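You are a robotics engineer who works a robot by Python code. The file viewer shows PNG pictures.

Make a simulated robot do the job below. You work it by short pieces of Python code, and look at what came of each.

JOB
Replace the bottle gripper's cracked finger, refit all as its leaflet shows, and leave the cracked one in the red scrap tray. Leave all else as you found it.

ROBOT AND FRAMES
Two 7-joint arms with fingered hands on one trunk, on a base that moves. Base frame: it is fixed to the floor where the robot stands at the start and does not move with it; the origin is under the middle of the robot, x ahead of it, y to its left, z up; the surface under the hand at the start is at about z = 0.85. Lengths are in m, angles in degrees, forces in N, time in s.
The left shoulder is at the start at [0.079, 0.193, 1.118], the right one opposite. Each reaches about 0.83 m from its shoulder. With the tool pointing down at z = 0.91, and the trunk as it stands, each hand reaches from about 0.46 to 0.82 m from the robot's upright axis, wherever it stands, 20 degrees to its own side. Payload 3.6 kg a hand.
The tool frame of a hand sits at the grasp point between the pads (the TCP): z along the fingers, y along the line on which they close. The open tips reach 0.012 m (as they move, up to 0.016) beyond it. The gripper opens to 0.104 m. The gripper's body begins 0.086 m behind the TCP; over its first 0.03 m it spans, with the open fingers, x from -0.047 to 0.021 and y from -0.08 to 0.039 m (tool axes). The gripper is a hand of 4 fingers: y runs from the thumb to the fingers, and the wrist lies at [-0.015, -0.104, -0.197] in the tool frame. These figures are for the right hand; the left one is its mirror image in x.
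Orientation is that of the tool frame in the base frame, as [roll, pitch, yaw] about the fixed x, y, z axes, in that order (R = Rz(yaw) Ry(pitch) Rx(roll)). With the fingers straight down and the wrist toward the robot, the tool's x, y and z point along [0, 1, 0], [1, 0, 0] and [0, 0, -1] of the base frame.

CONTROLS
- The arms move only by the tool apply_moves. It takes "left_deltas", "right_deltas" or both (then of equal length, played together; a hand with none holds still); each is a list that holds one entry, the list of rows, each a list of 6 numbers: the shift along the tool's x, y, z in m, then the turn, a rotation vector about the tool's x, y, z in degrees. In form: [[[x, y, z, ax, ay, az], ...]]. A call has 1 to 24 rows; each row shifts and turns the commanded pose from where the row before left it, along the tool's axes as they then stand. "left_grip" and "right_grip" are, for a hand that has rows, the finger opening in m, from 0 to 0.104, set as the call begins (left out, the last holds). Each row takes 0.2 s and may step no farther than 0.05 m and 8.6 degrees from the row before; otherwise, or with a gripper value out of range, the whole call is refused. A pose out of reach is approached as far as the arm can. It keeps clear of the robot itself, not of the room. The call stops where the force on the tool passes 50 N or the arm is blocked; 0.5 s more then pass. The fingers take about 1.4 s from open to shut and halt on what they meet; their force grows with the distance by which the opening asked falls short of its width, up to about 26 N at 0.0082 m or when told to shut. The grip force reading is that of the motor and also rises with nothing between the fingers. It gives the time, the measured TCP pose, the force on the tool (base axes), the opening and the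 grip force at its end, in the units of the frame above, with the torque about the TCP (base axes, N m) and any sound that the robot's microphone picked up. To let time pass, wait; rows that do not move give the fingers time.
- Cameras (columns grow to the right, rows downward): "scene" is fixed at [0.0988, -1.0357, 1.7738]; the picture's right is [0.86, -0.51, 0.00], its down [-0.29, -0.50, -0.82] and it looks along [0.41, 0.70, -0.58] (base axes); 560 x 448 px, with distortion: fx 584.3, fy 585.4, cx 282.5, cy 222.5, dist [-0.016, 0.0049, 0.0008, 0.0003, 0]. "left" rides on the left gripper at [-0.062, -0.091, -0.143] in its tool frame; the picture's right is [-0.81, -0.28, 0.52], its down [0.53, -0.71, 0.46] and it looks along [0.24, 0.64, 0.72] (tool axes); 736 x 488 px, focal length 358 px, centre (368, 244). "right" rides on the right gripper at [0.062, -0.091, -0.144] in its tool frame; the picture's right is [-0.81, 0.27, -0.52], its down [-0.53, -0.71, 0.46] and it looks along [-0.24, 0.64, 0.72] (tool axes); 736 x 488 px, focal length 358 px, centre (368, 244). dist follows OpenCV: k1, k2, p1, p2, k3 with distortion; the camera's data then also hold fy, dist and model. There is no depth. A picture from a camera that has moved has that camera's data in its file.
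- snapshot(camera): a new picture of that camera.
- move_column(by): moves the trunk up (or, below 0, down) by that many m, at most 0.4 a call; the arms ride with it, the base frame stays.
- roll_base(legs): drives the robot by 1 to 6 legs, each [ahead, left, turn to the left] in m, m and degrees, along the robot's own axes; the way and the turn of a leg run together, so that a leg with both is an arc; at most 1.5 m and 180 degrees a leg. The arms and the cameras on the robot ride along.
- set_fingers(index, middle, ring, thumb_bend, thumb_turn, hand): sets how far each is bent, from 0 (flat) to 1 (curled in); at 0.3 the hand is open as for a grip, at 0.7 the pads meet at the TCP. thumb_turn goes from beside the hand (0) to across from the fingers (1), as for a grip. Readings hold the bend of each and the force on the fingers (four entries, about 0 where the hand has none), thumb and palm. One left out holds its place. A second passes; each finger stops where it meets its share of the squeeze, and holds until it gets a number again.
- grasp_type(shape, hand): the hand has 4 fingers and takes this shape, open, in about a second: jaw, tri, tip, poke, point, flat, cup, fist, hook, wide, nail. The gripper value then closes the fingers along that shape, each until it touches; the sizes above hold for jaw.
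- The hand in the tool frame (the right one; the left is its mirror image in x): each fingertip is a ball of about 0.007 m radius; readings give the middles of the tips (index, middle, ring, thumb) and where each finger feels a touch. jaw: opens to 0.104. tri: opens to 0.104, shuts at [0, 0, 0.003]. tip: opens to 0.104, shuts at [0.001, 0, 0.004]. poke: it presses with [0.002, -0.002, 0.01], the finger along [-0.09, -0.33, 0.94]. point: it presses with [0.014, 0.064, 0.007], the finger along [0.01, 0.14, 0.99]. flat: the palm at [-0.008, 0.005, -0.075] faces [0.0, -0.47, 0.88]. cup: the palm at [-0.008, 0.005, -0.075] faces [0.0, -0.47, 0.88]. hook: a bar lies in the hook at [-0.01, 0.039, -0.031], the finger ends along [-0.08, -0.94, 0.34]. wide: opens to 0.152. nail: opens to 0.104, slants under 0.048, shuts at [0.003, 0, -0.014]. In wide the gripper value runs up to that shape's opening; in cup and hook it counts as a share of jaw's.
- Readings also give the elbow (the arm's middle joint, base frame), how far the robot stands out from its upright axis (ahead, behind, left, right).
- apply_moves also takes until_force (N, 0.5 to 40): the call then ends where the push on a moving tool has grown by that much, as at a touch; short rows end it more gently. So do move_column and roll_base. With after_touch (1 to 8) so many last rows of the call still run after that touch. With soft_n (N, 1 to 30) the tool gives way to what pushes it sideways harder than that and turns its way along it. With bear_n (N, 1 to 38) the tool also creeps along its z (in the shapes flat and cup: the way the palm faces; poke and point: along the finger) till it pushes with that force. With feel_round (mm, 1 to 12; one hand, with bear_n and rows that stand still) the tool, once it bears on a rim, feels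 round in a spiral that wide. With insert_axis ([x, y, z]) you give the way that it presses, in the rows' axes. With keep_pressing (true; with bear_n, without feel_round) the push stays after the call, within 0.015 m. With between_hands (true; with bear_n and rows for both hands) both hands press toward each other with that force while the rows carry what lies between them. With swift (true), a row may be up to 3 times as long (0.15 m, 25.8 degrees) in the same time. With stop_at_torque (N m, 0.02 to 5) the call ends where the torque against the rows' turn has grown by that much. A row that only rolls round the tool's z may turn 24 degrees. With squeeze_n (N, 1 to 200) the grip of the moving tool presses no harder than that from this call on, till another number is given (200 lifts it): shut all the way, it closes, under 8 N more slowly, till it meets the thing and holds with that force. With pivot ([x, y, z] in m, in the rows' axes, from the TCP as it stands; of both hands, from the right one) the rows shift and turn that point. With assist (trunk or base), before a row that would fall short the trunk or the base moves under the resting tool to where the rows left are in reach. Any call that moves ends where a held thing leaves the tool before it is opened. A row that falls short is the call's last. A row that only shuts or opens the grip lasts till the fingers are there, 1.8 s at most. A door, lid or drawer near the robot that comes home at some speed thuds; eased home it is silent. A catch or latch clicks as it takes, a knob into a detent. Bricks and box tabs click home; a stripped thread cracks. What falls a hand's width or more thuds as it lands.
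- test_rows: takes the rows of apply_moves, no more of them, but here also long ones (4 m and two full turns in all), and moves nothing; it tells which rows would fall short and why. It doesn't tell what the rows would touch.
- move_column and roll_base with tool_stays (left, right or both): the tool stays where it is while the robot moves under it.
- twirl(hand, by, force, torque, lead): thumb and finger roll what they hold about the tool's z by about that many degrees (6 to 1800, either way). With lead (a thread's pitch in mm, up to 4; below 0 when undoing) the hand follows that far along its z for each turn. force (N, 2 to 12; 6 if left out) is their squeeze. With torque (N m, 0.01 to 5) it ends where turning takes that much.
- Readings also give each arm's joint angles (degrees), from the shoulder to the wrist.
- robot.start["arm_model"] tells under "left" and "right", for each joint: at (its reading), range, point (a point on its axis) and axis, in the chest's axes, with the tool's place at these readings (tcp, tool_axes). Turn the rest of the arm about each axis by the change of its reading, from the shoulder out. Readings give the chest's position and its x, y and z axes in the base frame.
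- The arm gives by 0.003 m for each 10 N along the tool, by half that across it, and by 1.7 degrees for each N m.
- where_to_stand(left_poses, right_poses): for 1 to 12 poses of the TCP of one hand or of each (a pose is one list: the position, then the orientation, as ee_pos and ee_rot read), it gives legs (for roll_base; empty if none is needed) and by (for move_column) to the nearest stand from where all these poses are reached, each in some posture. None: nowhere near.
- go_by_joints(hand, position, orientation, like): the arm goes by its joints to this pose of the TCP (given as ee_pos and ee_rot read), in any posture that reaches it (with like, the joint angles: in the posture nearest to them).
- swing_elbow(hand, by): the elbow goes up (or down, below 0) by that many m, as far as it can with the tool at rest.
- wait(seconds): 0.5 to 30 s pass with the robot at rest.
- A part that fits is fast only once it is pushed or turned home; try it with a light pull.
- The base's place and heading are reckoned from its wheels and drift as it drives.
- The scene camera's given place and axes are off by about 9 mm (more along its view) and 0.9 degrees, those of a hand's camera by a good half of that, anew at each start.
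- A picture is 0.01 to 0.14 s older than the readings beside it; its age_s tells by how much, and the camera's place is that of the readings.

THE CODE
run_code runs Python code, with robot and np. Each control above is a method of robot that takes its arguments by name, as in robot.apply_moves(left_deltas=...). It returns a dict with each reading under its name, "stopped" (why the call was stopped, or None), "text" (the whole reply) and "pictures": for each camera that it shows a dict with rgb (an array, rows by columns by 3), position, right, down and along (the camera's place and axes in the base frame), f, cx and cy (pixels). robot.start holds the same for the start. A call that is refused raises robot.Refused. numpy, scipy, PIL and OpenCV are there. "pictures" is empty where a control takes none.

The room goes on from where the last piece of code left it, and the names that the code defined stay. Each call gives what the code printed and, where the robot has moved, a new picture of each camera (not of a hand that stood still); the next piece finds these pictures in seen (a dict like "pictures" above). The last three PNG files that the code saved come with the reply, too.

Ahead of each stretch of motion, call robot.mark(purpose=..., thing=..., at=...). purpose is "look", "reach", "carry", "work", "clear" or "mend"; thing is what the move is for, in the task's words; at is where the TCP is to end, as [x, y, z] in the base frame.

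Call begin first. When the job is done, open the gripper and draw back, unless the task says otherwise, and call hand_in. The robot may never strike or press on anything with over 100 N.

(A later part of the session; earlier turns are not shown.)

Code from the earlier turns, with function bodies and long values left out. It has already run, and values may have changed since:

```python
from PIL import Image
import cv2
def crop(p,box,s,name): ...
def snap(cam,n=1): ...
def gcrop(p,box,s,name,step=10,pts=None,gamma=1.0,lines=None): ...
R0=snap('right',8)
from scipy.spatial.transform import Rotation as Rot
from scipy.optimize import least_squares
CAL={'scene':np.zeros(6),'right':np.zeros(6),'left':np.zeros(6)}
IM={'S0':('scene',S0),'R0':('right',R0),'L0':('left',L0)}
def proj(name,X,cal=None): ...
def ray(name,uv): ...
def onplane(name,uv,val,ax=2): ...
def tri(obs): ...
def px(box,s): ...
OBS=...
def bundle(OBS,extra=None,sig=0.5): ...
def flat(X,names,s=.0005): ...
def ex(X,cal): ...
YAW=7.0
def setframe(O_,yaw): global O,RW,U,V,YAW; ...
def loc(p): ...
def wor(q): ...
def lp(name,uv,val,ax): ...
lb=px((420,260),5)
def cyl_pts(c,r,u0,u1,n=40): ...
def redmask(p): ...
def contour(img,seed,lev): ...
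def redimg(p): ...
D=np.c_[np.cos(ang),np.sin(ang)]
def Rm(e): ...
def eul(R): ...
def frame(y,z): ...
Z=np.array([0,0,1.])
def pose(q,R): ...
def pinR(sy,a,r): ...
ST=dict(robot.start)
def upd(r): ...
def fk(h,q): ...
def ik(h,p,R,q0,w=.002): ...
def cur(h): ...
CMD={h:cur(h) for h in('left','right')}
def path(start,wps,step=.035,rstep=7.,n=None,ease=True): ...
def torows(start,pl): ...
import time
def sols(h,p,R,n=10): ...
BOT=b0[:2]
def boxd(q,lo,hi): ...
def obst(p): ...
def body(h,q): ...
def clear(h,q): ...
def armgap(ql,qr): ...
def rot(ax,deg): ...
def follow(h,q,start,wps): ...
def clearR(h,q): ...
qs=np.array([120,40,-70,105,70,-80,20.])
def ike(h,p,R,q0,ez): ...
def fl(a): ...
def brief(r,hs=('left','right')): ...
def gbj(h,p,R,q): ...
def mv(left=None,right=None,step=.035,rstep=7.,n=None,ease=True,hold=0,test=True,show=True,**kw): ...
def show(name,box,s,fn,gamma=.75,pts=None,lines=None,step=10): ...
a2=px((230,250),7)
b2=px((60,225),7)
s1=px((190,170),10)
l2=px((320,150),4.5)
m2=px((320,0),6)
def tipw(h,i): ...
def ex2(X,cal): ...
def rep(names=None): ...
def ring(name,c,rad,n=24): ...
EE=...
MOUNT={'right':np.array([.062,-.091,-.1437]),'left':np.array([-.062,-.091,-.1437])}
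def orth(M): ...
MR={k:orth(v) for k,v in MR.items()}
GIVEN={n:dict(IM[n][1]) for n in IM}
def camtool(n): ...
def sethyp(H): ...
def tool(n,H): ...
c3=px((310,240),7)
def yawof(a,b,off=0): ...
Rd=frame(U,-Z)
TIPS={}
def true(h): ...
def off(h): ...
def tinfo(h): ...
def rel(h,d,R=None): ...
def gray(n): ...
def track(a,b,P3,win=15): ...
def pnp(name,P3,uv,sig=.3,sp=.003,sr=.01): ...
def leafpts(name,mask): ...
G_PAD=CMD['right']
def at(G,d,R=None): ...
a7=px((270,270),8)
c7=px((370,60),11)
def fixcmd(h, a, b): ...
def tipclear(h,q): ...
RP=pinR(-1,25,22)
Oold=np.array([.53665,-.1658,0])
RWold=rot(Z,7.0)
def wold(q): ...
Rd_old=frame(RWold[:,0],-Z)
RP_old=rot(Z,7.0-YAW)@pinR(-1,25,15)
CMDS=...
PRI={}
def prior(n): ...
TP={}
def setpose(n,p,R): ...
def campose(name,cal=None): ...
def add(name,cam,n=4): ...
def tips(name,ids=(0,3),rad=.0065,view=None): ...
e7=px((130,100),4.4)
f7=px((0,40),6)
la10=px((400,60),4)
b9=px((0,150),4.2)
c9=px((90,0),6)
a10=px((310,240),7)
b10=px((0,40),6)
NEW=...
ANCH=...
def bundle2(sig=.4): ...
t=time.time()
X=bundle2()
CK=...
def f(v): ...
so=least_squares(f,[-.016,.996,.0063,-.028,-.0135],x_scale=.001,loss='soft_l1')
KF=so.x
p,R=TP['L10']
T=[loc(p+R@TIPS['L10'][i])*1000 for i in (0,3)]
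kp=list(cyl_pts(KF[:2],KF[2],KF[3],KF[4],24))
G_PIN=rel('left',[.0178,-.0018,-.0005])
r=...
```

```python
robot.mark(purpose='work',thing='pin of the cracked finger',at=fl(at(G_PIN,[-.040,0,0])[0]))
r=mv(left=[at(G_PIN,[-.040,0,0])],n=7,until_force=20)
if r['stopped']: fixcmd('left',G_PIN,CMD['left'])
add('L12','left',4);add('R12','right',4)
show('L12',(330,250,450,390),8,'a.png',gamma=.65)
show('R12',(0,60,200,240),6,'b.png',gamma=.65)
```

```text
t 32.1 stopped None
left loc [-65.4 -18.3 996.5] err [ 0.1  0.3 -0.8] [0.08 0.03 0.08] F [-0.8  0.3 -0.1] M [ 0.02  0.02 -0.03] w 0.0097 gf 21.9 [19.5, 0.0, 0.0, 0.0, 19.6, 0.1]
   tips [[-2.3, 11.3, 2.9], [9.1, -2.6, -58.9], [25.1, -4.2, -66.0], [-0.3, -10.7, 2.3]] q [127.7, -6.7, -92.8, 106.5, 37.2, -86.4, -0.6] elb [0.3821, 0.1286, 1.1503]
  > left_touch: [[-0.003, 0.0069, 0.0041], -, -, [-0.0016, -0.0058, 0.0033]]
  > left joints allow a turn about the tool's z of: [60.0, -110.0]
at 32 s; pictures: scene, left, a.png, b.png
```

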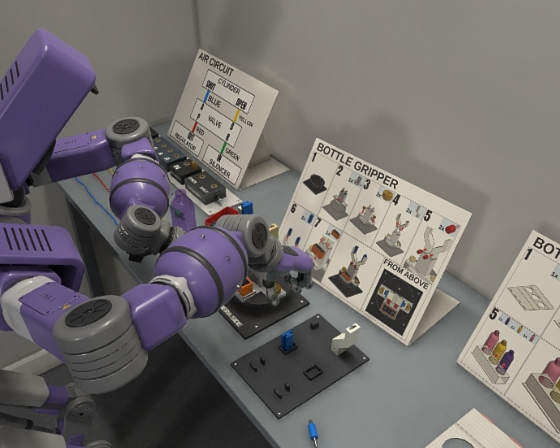

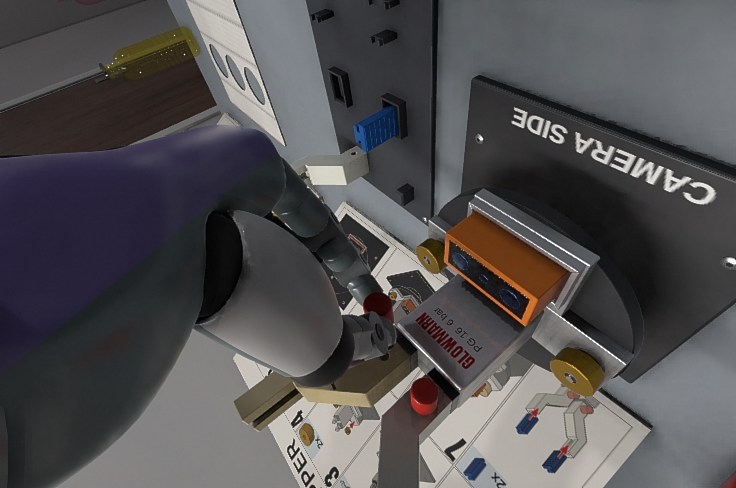

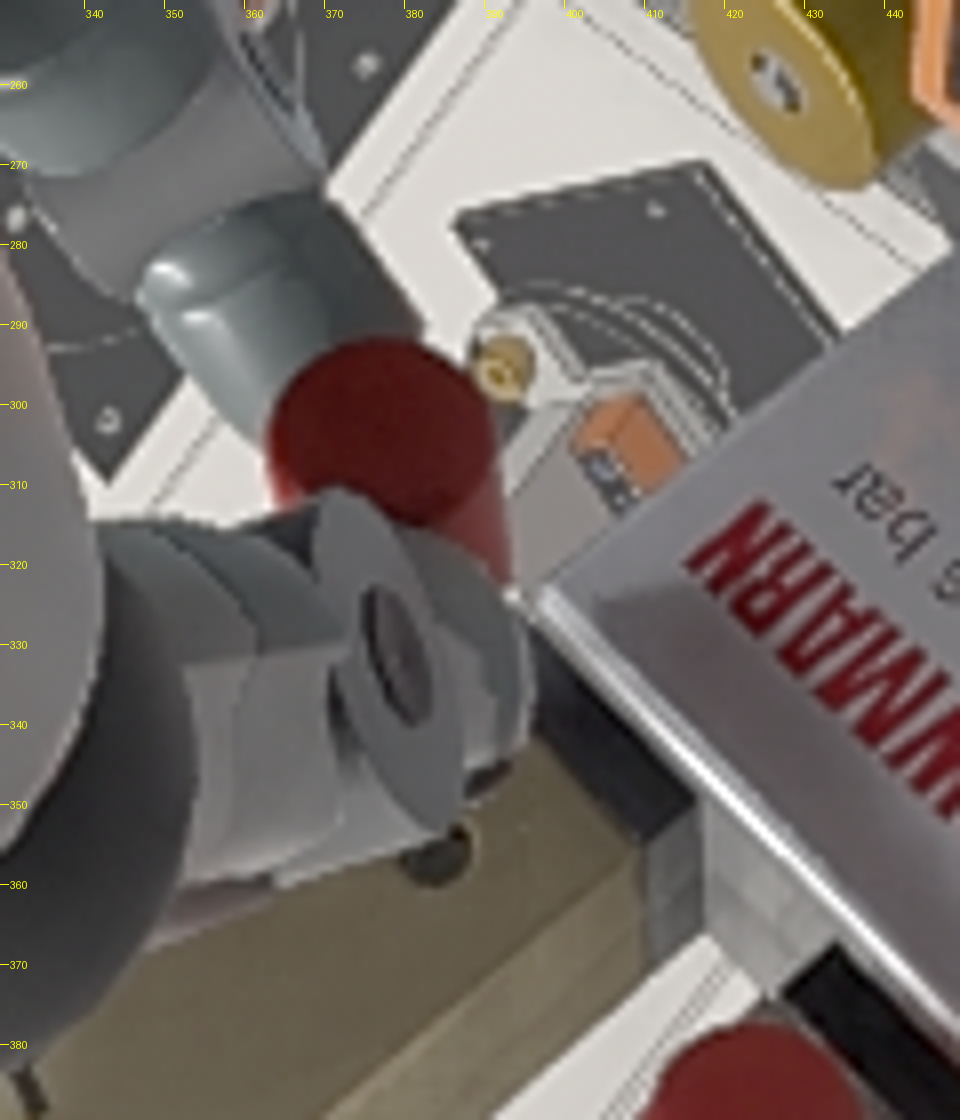

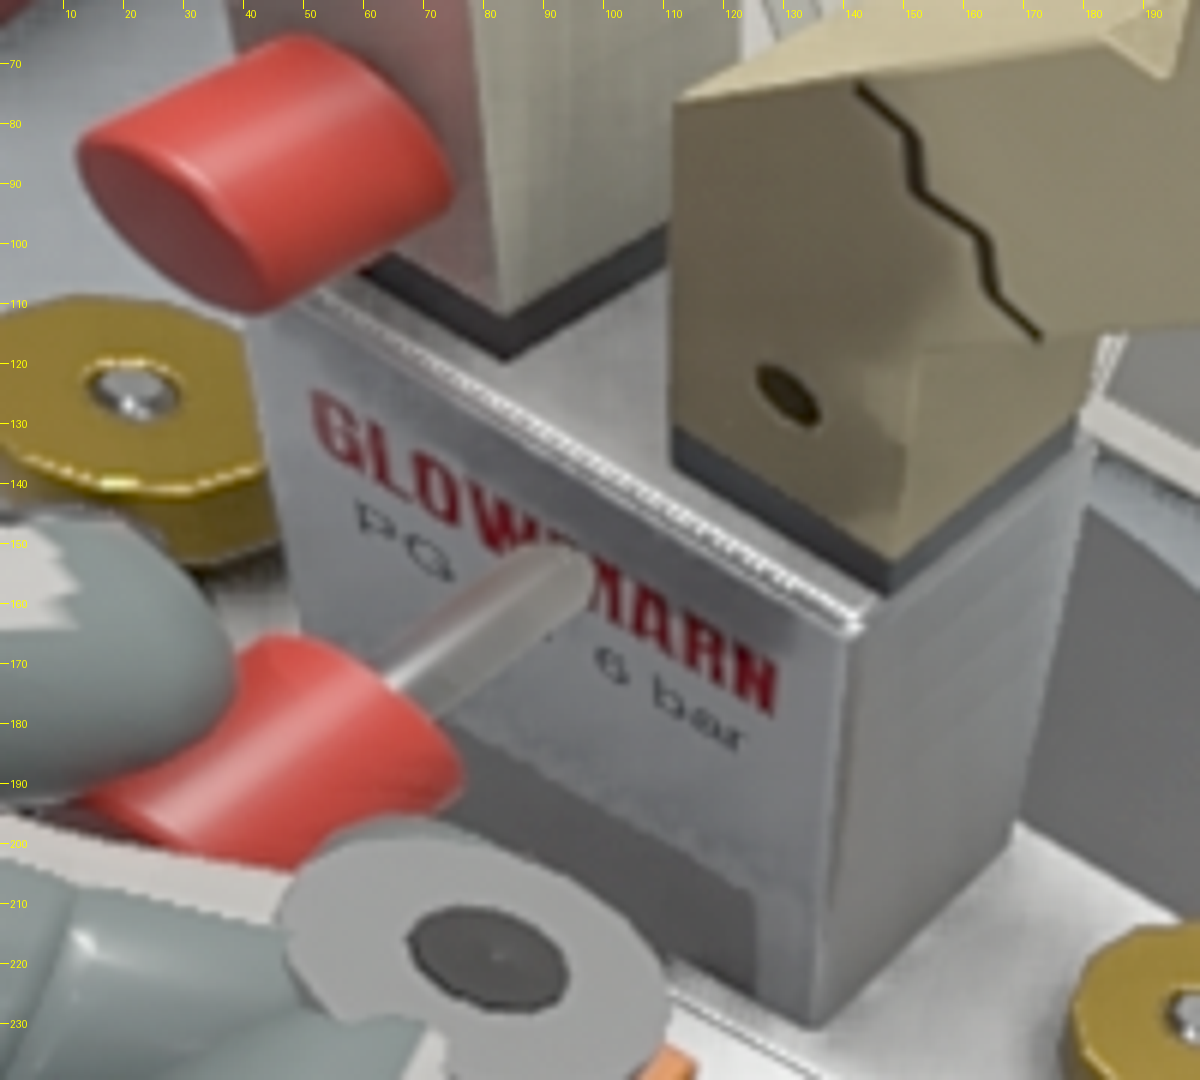

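```python
add('S12','scene',6);add('S9b','scene',1)
BP=lambda z,r=0:[np.r_[BOT+r*np.array([np.cos(a),np.sin(a)]),z] for a in np.linspace(0,6.28,12)]
b0=onplane('L0',lb(655,885),.853);BOT=b0[:2];print(b0,loc(b0))
show('S7',(150,160,280,260),9,'a.png',pts=BP(.853,.03)+BP(.95)+BP(1.0)+BP(1.03))
show('L0',(480,380,600,480),9,'b.png',pts=BP(.853,.03)+BP(.95)+BP(1.0)+BP(1.03))
TR={}
for n,o in dict(FL={'L0':lb(66,445),'S1':s1(380,372)},NL={'L0':lb(280,668),'S1':s1(152,515)},NR={'L0':lb(632,268),'R2':b2(262,92)}).items(): TR[n]=tri(o);print(n,TR[n],loc(TR[n])*1000)
TR['FR']=onplane('L0',lb(390,88),TR['NL'][2]);print(loc(TR['FR'])*1000)
```

```text
[0.4631 0.0771 0.853 ] [-0.0485  0.2463  0.853 ]
FL [0.6187 0.1624 0.8787] [116.1482 312.4146 878.716 ]
NL [0.538  0.1323 0.8798] [ 32.4732 292.1801 879.831 ]
NR [ 0.5879 -0.0012  0.8784] [ 66.039  153.7295 878.3646]
[148.271  170.9379 879.831 ]
at 32 s; pictures: a.png, b.png
```

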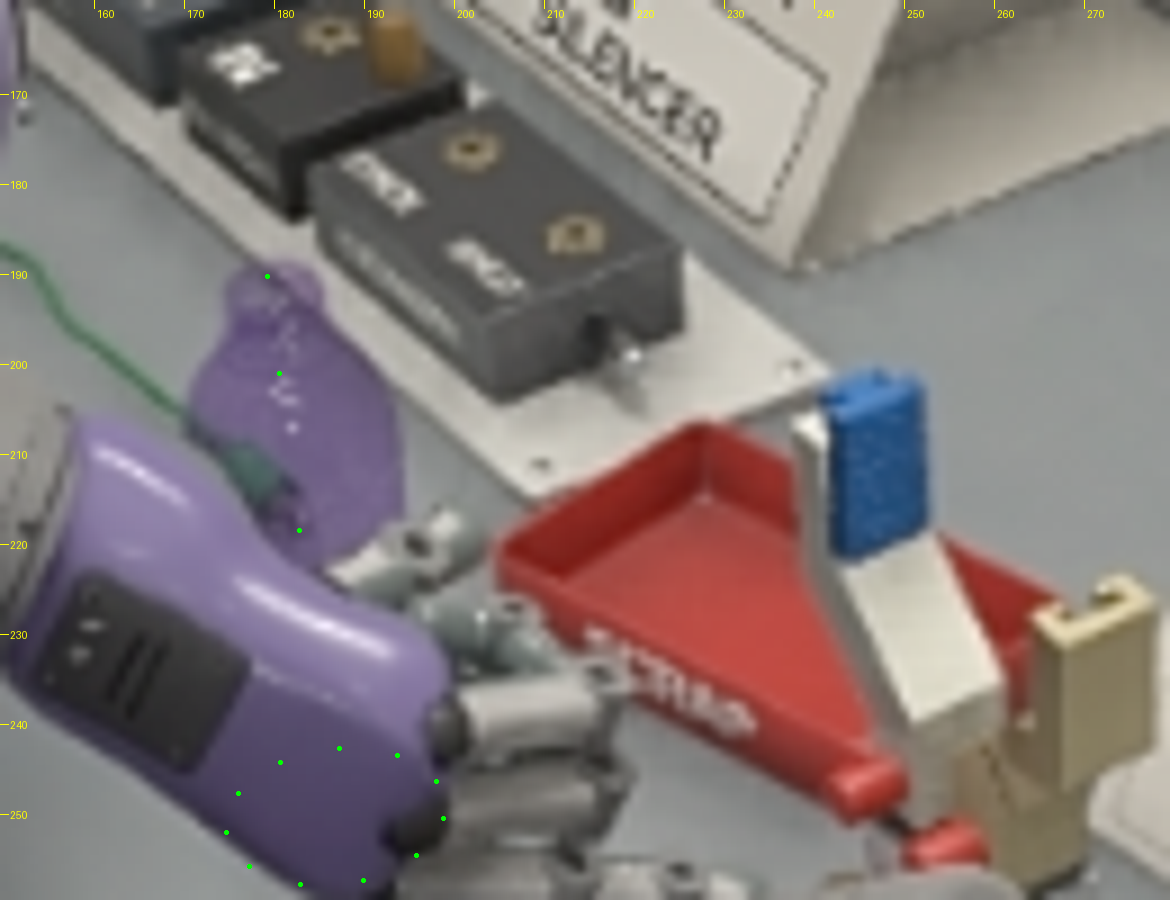

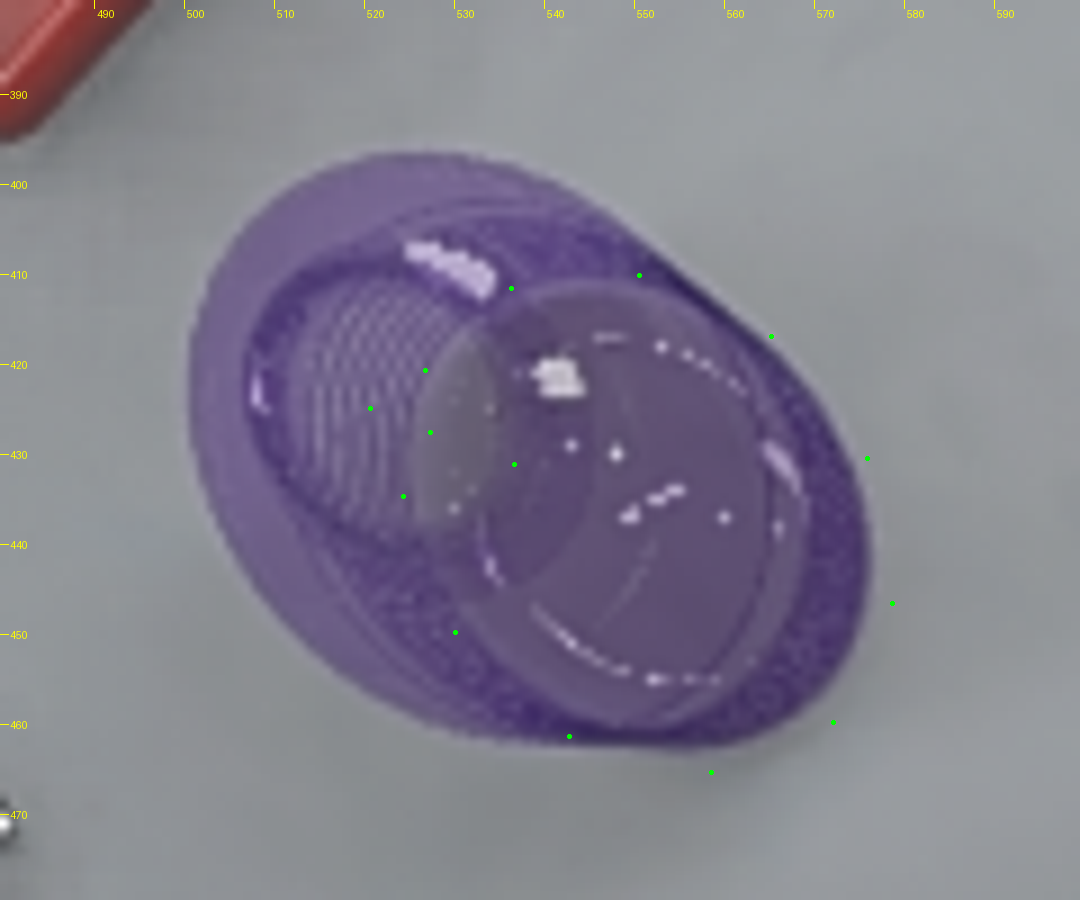

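```python
BOT=wor([-.047,.248,0])[:2]
def obst(p):
    q=loc(p);d={}
    d['fix']=np.minimum(np.minimum(boxd(q,[-.014,.03,1.03],[.014,.054,1.087]),boxd(q,[-.03,-.027,.9],[.014,.04,1.04])),boxd(q,[-.075,-.075,.85],[.075,.075,.937]))
    rr=np.linalg.norm(p[:,:2]-BOT,axis=1)
    d['bot']=np.minimum(np.hypot(np.maximum(0,rr-.031),np.maximum(0,p[:,2]-.995)),np.hypot(np.maximum(0,rr-.015),np.maximum(0,p[:,2]-1.028)))
    d['tab']=boxd(q,[-.192,-2,.8],[1,2,.855])
    A,B,C=X['leafBR'],X['leafTR'],X['leafTL'];e1=(B-A);e2=(C-B)
    s_=np.clip((p-A)@e1/(e1@e1),0,1);t_=np.clip((p-A)@e2/(e2@e2),0,1)
    d['leaf']=np.linalg.norm(p-A-np.outer(s_,e1)-np.outer(t_,e2),axis=1)
    return d
def trayR(yaw,pitch,lean): return rot(Z,yaw)@rot(V,pitch)@rot(U,lean)@Rd
PT=wor([.090,.245,.882])
for yaw,pitch,lean in [(13,0,0),(13,12,0),(13,12,15),(5,12,15),(5,20,15),(5,12,25),(5,20,25),(-5,12,25)]:
    for ez in (1.1,1.2,1.27):
        q,e=ike('right',PT,trayR(yaw,pitch,lean),[120,10,-90,80,50,-70,60],ez);print(yaw,pitch,lean,ez,np.round(q),round(e,3),clear('right',q))
```

```text
13 0 0 1.1 [119.  11. -93.  82.  56. -65.  60.] 0.0 {'fix': 0.017, 'bot': 0.015, 'tab': 0.08, 'leaf': 0.1}
13 0 0 1.2 [ 140.    4. -123.   82.   75.  -43.   72.] 0.0 {'fix': 0.042, 'bot': 0.015, 'tab': 0.08, 'leaf': 0.1}
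13 0 0 1.27 [ 154.  -10. -147.   82.   95.  -22.   76.] 0.0 {'fix': 0.075, 'bot': 0.015, 'tab': 0.08, 'leaf': 0.1}
13 12 0 1.1 [118.   4. -89.  67.  69. -72.  46.] 0.0 {'fix': 0.011, 'bot': 0.045, 'tab': 0.075, 'leaf': 0.096}
13 12 0 1.2 [ 140.   -3. -127.   67.  105.  -47.   48.] 0.0 {'fix': 0.047, 'bot': 0.045, 'tab': 0.075, 'leaf': 0.096}
13 12 0 1.27 [ 150.  -13. -147.   67.  134.  -34.   37.] 0.002 {'fix': 0.077, 'bot': 0.045, 'tab': 0.075, 'leaf': 0.096}
13 12 15 1.1 [119.  11. -91.  70.  80. -60.  48.] 0.0 {'fix': -0.014, 'bot': 0.047, 'tab': 0.069, 'leaf': 0.074}
13 12 15 1.2 [ 140.    3. -130.   70.  119.  -35.   42.] 0.0 {'fix': 0.02, 'bot': 0.047, 'tab': 0.069, 'leaf': 0.074}
13 12 15 1.27 [ 148.   -6. -147.   70.  151.  -26.   25.] 0.002 {'fix': 0.034, 'bot': 0.046, 'tab': 0.069, 'leaf': 0.074}
5 12 15 1.1 [119.  11. -91.  73.  75. -62.  60.] 0.0 {'fix': -0.008, 'bot': 0.049, 'tab': 0.069, 'leaf': 0.071}
5 12 15 1.2 [ 140.    4. -128.   73.  108.  -37.   59.] 0.0 {'fix': 0.023, 'bot': 0.049, 'tab': 0.069, 'leaf': 0.071}
5 12 15 1.27 [ 149.   -6. -147.   73.  140.  -25.   43.] 0.001 {'fix': 0.041, 'bot': 0.049, 'tab': 0.069, 'leaf': 0.071}
5 20 15 1.1 [118.   6. -89.  61.  83. -68.  51.] 0.0 {'fix': -0.016, 'bot': 0.074, 'tab': 0.064, 'leaf': 0.068}
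5 20 15 1.2 [ 141.   -3. -134.   61.  133.  -43.   41.] 0.0 {'fix': 0.026, 'bot': 0.074, 'tab': 0.064, 'leaf': 0.068}
5 20 15 1.27 [ 146.   -8. -147.   62.  153.  -38.   32.] 0.003 {'fix': 0.042, 'bot': 0.073, 'tab': 0.064, 'leaf': 0.068}
5 12 25 1.1 [119.  16. -94.  75.  81. -52.  62.] 0.0 {'fix': -0.018, 'bot': 0.052, 'tab': 0.062, 'leaf': 0.058}
5 12 25 1.2 [ 140.    7. -131.   75.  117.  -27.   55.] 0.0 {'fix': -0.004, 'bot': 0.052, 'tab': 0.062, 'leaf': 0.058}
5 12 25 1.27 [ 148.   -2. -147.   76.  153.  -18.   33.] 0.001 {'fix': 0.009, 'bot': 0.052, 'tab': 0.062, 'leaf': 0.058}
5 20 25 1.1 [119.  12. -92.  65.  91. -59.  54.] 0.0 {'fix': -0.022, 'bot': 0.077, 'tab': 0.057, 'leaf': 0.055}
5 20 25 1.2 [ 141.    1. -136.   65.  142.  -35.   38.] 0.0 {'fix': 0.006, 'bot': 0.077, 'tab': 0.057, 'leaf': 0.055}
5 20 25 1.27 [ 145.   -4. -147.   66.  162.  -32.   26.] 0.003 {'fix': 0.013, 'bot': 0.076, 'tab': 0.057, 'leaf': 0.055}
-5 12 25 1.1 [119.  16. -94.  80.  72. -55.  79.] 0.0 {'fix': -0.007, 'bot': 0.05, 'tab': 0.062, 'leaf': 0.057}
-5 12 25 1.2 [ 140.    8. -128.   80.   97.  -31.   82.] 0.0 {'fix': 0.005, 'bot': 0.05, 'tab': 0.062, 'leaf': 0.057}
-5 12 25 1.27 [ 150.   -3. -147.   80.  129.  -16.   67.] 0.001 {'fix': 0.021, 'bot': 0.05, 'tab': 0.062, 'leaf': 0.057}
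at 32 s; pictures: none, as the robot has not moved
```

```python
RF=rot(U,-15)@Rd
G_OLD=(wor([0,-.023,1.028]),RF)
qT={ez:ike('right',PT,trayR(10,11,5),[120,10,-90,80,50,-70,60],ez)[0] for ez in (1.12,1.22)}
qO=ike('right',*G_OLD,qs,1.2)[0];print(np.round(qO),clear('right',qO))
ql=np.array(ST['left_joint angles'])
for yaw,tp in [(-55,[-.15,.07,.965]),(-55,[-.17,.10,.965]),(-65,[-.17,.10,.96]),(-45,[-.15,.10,.96]),(-65,[-.19,.13,.96])]:
    R=rot(Z,yaw)@RP
    q,e=ike('left',wor(tp),R,ql,1.13)
    t=robot.test_rows(left_deltas=[torows(CMD['left'],path(CMD['left'],[(wor(tp),R)]))])['text'].split('\n')[0]
    print(yaw,tp,np.round(q),fk('left',q)[2][[3,5]].ravel(),clear('left',q),[armgap(q,x) for x in (qO,qT[1.12],qT[1.22])],t[:100])
```

```text
[144.  49. -97. 115.  69. -84.  54.] {'fix': 0.019, 'bot': 0.185, 'tab': 0.226, 'leaf': 0.192}
-55 [-0.15, 0.07, 0.965] [125.  34. -99. 138.  48. -35. -47.] [0.3537 0.343  1.13   0.3134 0.0587 1.0941] {'fix': 0.129, 'bot': 0.075, 'tab': 0.119, 'leaf': 0.329} [0.122, 0.075, 0.081] every row is in reach
-55 [-0.17, 0.1, 0.965] [125.  40. -99. 144.  49. -35. -48.] [0.337  0.3701 1.1299 0.2947 0.0859 1.0956] {'fix': 0.154, 'bot': 0.094, 'tab': 0.124, 'leaf': 0.35} [0.15, 0.097, 0.105] left hand would fall short: row 10 (row 10: joint 4 at its end (1 is at the shoulder); short by 0.01
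-65 [-0.17, 0.1, 0.96] [ 126.   42. -101.  140.   69.  -26.  -75.] [0.3284 0.382  1.13   0.3203 0.0957 1.0891] {'fix': 0.151, 'bot': 0.067, 'tab': 0.116, 'leaf': 0.331} [0.148, 0.1, 0.1] every row is in reach
-45 [-0.15, 0.1, 0.96] [ 125.   36. -100.  144.   38.  -44.  -32.] [0.3475 0.3538 1.1299 0.2875 0.0732 1.0918] {'fix': 0.135, 'bot': 0.101, 'tab': 0.116, 'leaf': 0.334} [0.144, 0.09, 0.102] left hand would fall short: row 8 (row 8: joint 4 at its end (1 is at the shoulder); short by 0.009 
-65 [-0.19, 0.13, 0.96] [ 126.   49. -102.  144.   79.  -26.  -86.] [0.3047 0.4098 1.13   0.3089 0.1232 1.0904] {'fix': 0.178, 'bot': 0.087, 'tab': 0.122, 'leaf': 0.354} [0.175, 0.127, 0.123] left hand would fall short: row 9, 10, 11, 12 (row 9: joint 4 at its end (1 is at the shoulder); sho
at 32 s; pictures: scene
```

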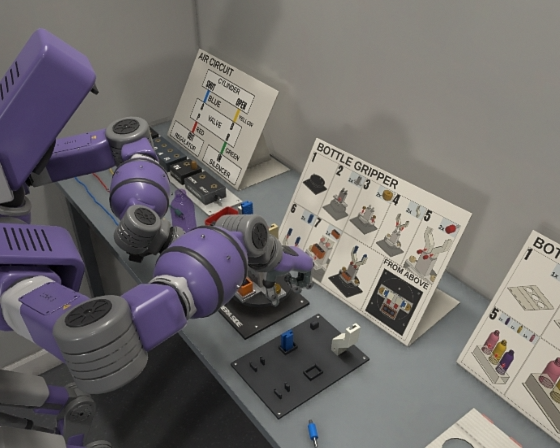

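```python
PRE_PIN=CMD['left']
PARK=(wor([-.15,.07,.965]),rot(Z,-55)@RP)
robot.mark(purpose='carry',thing='pin',at=fl(PARK[0]))
r=mv(left=[PARK],rstep=7)
qn=np.array(ST['right_joint angles']);ql=np.array(ST['left_joint angles'])
tgt=wor([-.005,-.055,1.16]);qr1,e=ike('right',tgt,RF,qs,1.22);print(np.round(qr1))
ok=True
for t in np.linspace(0,1,13):
    q=qn+(qr1-qn)*t;c=tipclear('right',q);ok&=c>.03;print('  ',round(t,2),(loc(fk('right',q)[0])*1000).round(),c,armgap(ql,q))
```

```text
t 34.6 stopped None
left loc [-150.4   69.5  964.5] err [-0.4 -0.5 -0.5] [-0.14 -0.25 -0.08] F [ 0.7 -0.4  0.5] M [ 0.02  0.02 -0.02] w 0.0095 gf 21.7 [18.7, 0.0, 0.0, 0.1, 19.0, 0.0]
   tips [[-0.8, 10.6, 3.3], [9.1, -2.6, -58.9], [25.1, -4.2, -66.0], [-3.8, -10.2, 2.3]] q [127.5, 33.4, -102.4, 137.8, 44.7, -32.4, -43.2] elb [0.3567, 0.3424, 1.1429]
  > left_touch: [[-0.0018, 0.0072, 0.0031], -, -, [-0.0031, -0.0061, 0.0032]]
  > left joints allow a turn about the tool's z of: [90.0, -120.0]
[ 145.   48.  -77.  101.   76. -100.   37.]
   0.0 [ -45. -157. 1005.] 0.104 0.213
   0.08 [ -61. -198. 1014.] 0.141 0.242
   0.17 [ -74. -223. 1015.] 0.163 0.263
   0.25 [ -81. -235. 1010.] 0.171 0.275
   0.33 [ -80. -232. 1004.] 0.166 0.275
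   0.42 [ -72. -218. 1001.] 0.151 0.266
   0.5 [ -58. -196. 1003.] 0.132 0.255
   0.58 [ -42. -169. 1013.] 0.116 0.243
   0.67 [ -27. -139. 1030.] 0.109 0.23
   0.75 [ -14. -110. 1054.] 0.083 0.22
   0.83 [  -6.  -85. 1084.] 0.071 0.213
   0.92 [  -3.  -67. 1119.] 0.085 0.21
   1.0 [  -5.  -55. 1160.] 0.111 0.213
at 35 s; pictures: scene, left
```

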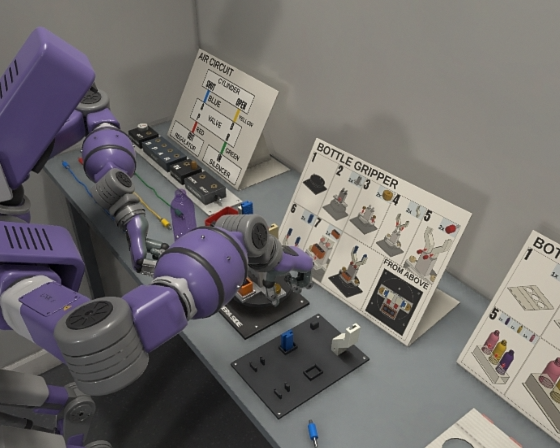

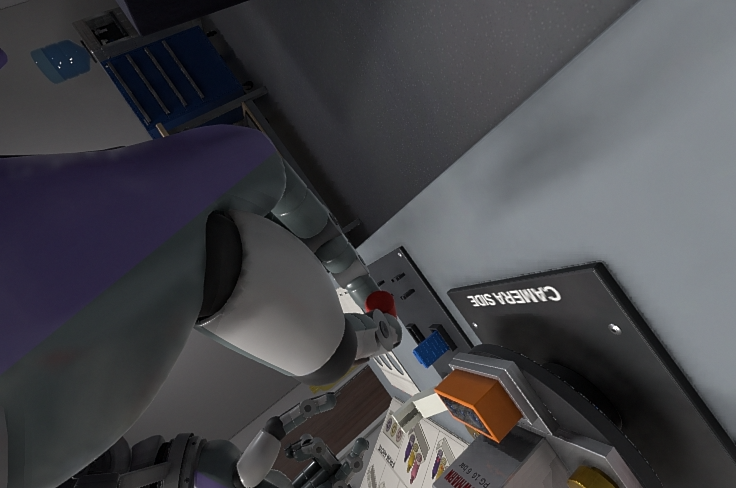

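```python
add('L13','left',4)
def side(names,box,s,fn,gamma=.6):
    ims=[]
    for n in names: show(n,box,s,'_t.png',gamma=gamma);ims.append(np.array(Image.open('_t.png')))
    import os;os.remove('_t.png');Image.fromarray(np.hstack(ims)).save(fn)
side(['L11','L12','L13'],(335,265,410,365),7,'a.png')
```

```text
at 35 s; pictures: a.png
```

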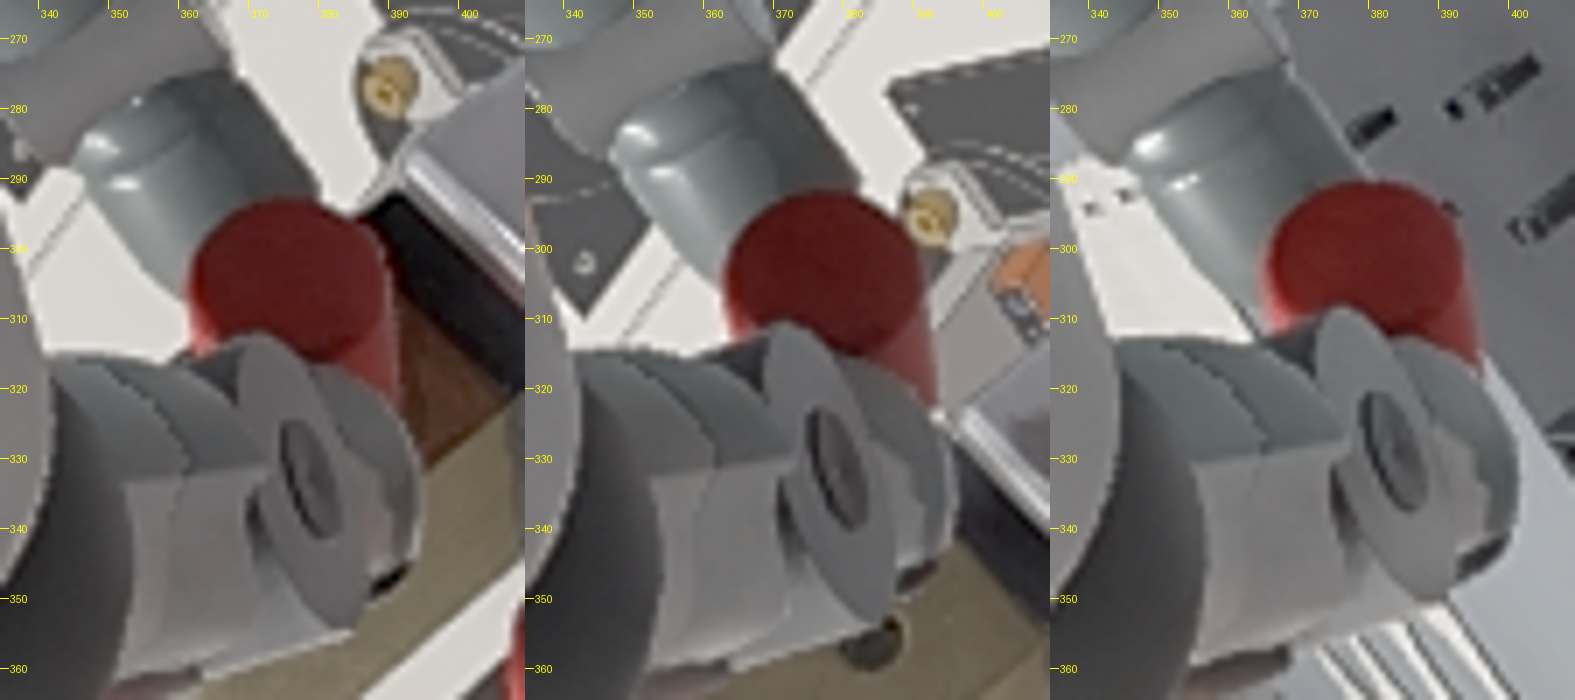

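```python
r=mv(left=[CMD['left']],n=1,hold=2,left_grip=0.0,squeeze_n=9)
add('L14','left',4)
side(['L12','L13','L14'],(335,265,410,365),7,'a.png')
```

```text
t 35.6 stopped None
left loc [-150.1   69.2  964.5] err [-0.1 -0.8 -0.5] [-0.04 -0.15  0.05] F [-0.  -0.3  1. ] M [ 0.04  0.03 -0.03] w 0.0099 gf 9.6 [8.5, 0.0, 0.0, 0.0, 8.5, 0.0]
   tips [[-1.1, 10.8, 3.7], [9.1, -2.6, -58.9], [25.1, -4.2, -66.0], [-0.4, -11.8, 3.4]] q [127.6, 33.3, -102.4, 137.7, 44.8, -32.4, -43.1] elb [0.3533, 0.3398, 1.1429]
  > left_touch: [[-0.001, 0.0059, 0.0046], -, -, [-0.0019, -0.0056, 0.0026]]
  > left joints allow a turn about the tool's z of: [90.0, -120.0]
at 36 s; pictures: scene, a.png
```

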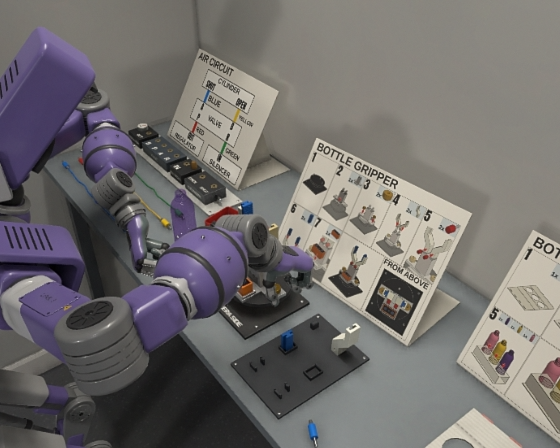

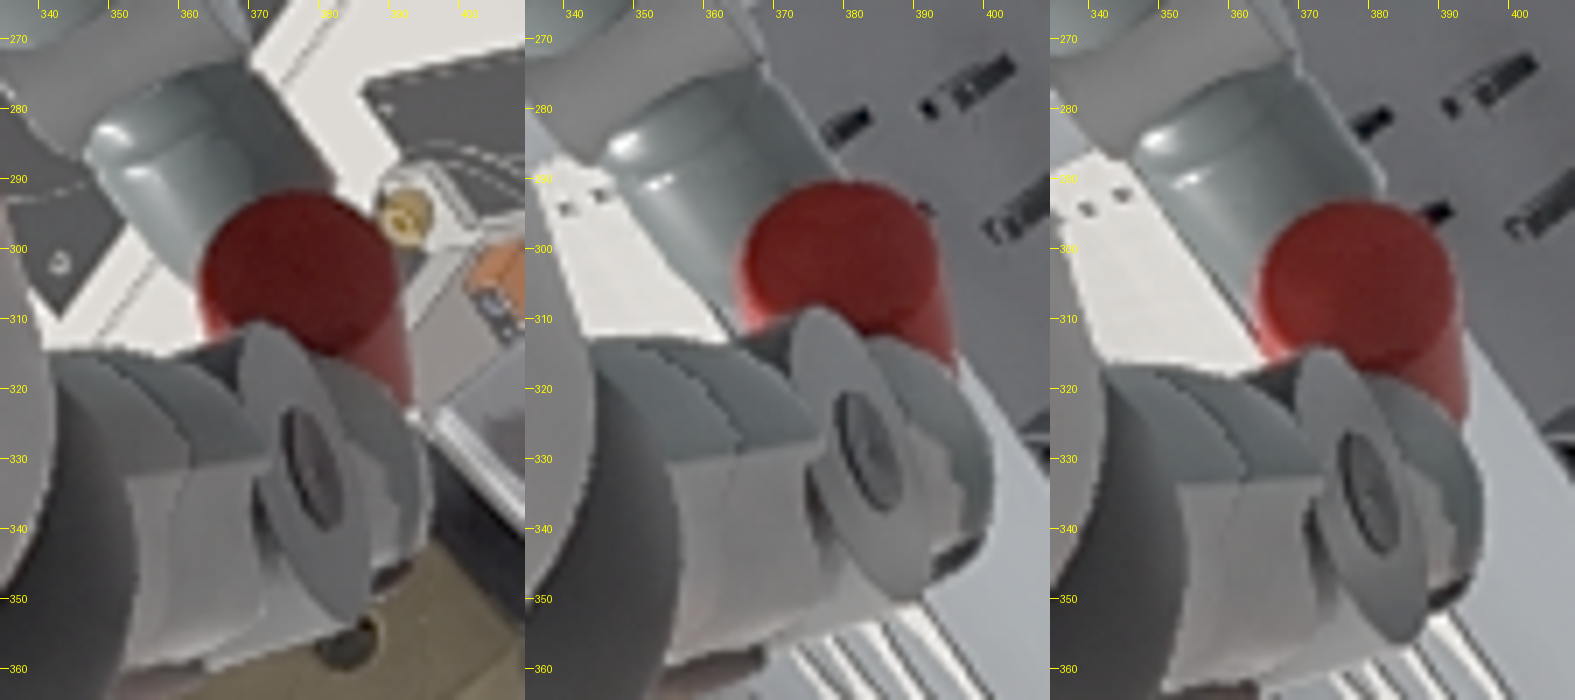

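```python
robot.mark(purpose='reach',thing='cracked finger',at=fl(G_OLD[0]))
r=gbj('right',tgt,RF,qr1)
r=upd(robot.grasp_type(shape='jaw',hand='right'));brief(r)
add('L15','left',4);add('R15','right',4)
side(['L14','L15'],(335,265,410,365),7,'a.png')
def testp(h,wps,start=None):
    st_=CMD[h];return robot.test_rows(**{h+'_deltas':[torows(st_,wps)]})['text'].split('\n')[0]
TRAY=(PT,trayR(10,11,5))
print(testp('right',[G_OLD,at(G_OLD,[0,0,.04]),at(G_OLD,[.04,.0,.11]),(wor([.08,.15,1.12]),trayR(5,5,-5)),at(TRAY,[0,0,.1]),TRAY]))
```

```text
t 40.2 stopped None
right loc [  -5.1  -54.6 1160.3] err [-0.1  0.4  0.3] [ 0.1   0.1  -0.29] F [ 0.2 -0.  -0.4] M [ 0.02 -0.    0.01] w 0.0412 gf 0.1 [0.0, 0.1, 0.0, 0.0, 0.1, 0.1]
   tips [[-0.6, 26.5, 4.6], [-9.0, -3.6, -47.8], [-25.6, -7.8, -55.5], [0.1, -27.7, 2.4]] q [142.8, 46.7, -72.9, 100.9, 74.1, -102.3, 36.6] elb [0.2954, -0.4009, 1.2113]
  > left_touch: [[-0.0011, 0.0071, 0.0044], -, -, [-0.0007, -0.0063, 0.0034]]
t 41.1 stopped None
left loc [-150.1   69.2  964.4] err [-0.1 -0.8 -0.6] [-0.04 -0.15  0.05] F [-0.2  0.5  0.1] M [-0.02  0.02 -0.01] w 0.0086 gf 9.1 [7.3, 0.1, 0.0, 0.0, 7.3, 0.1]
   tips [[-1.1, 10.8, 3.7], [9.1, -2.6, -58.9], [25.1, -4.2, -66.0], [0.7, -11.4, 3.0]] q [128.3, 33.4, -102.1, 137.9, 45.5, -32.5, -43.2] elb [0.3536, 0.3372, 1.1435]
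right loc [  -5.1  -54.5 1160. ] err [-0.1  0.5  0. ] [ 0.2   0.19 -0.22] F [-0.8 -0.3 -0.5] M [ 0.02 -0.01 -0.04] w 0.1014 gf 0.1 [0.0, 0.0, 0.1, 0.0, 0.0, 0.1]
   tips [[6.0, 57.0, 2.6], [-11.9, 57.5, 4.1], [-26.9, 51.0, 2.1], [-0.3, -58.9, 2.5]] q [142.7, 46.8, -72.8, 100.9, 74.2, -102.3, 36.6] elb [0.2941, -0.3977, 1.2083]
  > left_touch: [[-0.0024, 0.0058, 0.0035], -, -, [-0.0019, -0.0058, 0.0042]]
every row is in reach
at 41 s; pictures: scene, right, a.png
```

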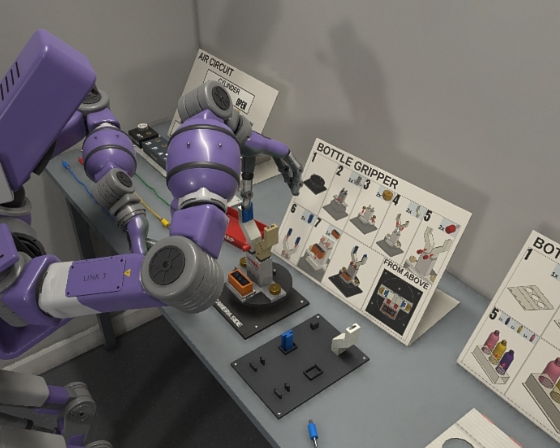

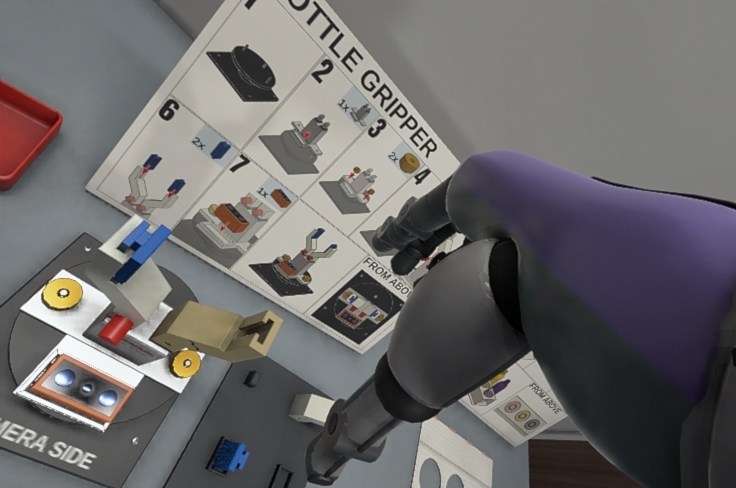

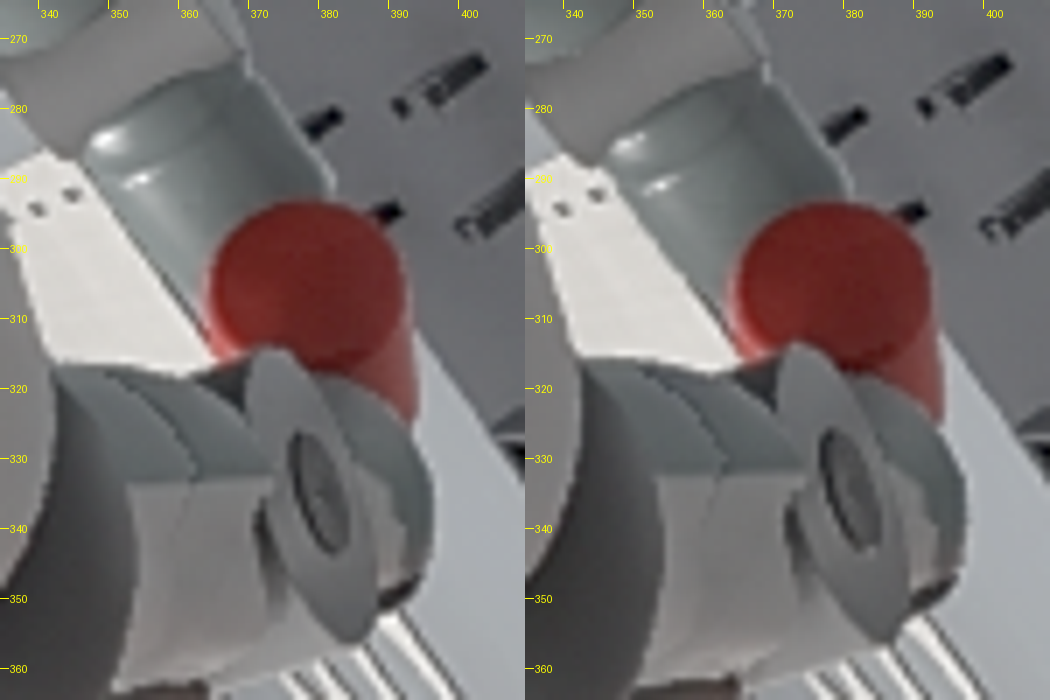

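```python
r=mv(right=[at(G_OLD,[0,-.003,.075]),at(G_OLD,[0,0,.03]),G_OLD],n=8,hold=1,right_grip=.046)
add('R16','right',4);add('S16','scene',4)
show('R16',(280,240,460,420),6,'a.png',gamma=.65,pts=[X['oKnee'],X['oKneeF'],X['oKneeO'],X['oElb']])
show('S16',(220,170,310,270),11,'b.png',gamma=.65)
p,R=TP['R16'];print([(loc(p+R@t)*1000).round(1) for t in TIPS['R16']])
```

```text
t 43.4 stopped None
right loc [   0.3  -24.9 1025.8] err [ 0.3 -1.9 -2.2] [ 0.1   0.1  -0.19] F [ 0.  -0.8 -0.1] M [ 0.03 -0.01  0.  ] w 0.0465 gf 0.1 [0.1, 0.0, 0.0, 0.1, 0.0, 0.0]
   tips [[5.6, 30.1, 5.1], [-11.1, 30.4, 3.6], [-27.1, 30.5, -0.4], [-0.1, -31.1, 3.1]] q [128.8, 49.1, -79.7, 114.7, 62.5, -92.9, 50.3] elb [0.3004, -0.4103, 1.1543]
  > left_touch: [[-0.0013, 0.0061, 0.0045], -, -, [-0.0016, -0.0052, 0.0042]]
  > right joints allow a turn about the tool's z of: [140.0, -160.0]
[array([  30.3,  -19.8, 1020.6]), array([  30.6,  -35.6, 1026.3]), array([  30.7,  -50. , 1034.3]), array([ -30.9,  -24.7, 1024. ])]
at 43 s; pictures: scene, right, a.png, b.png
```

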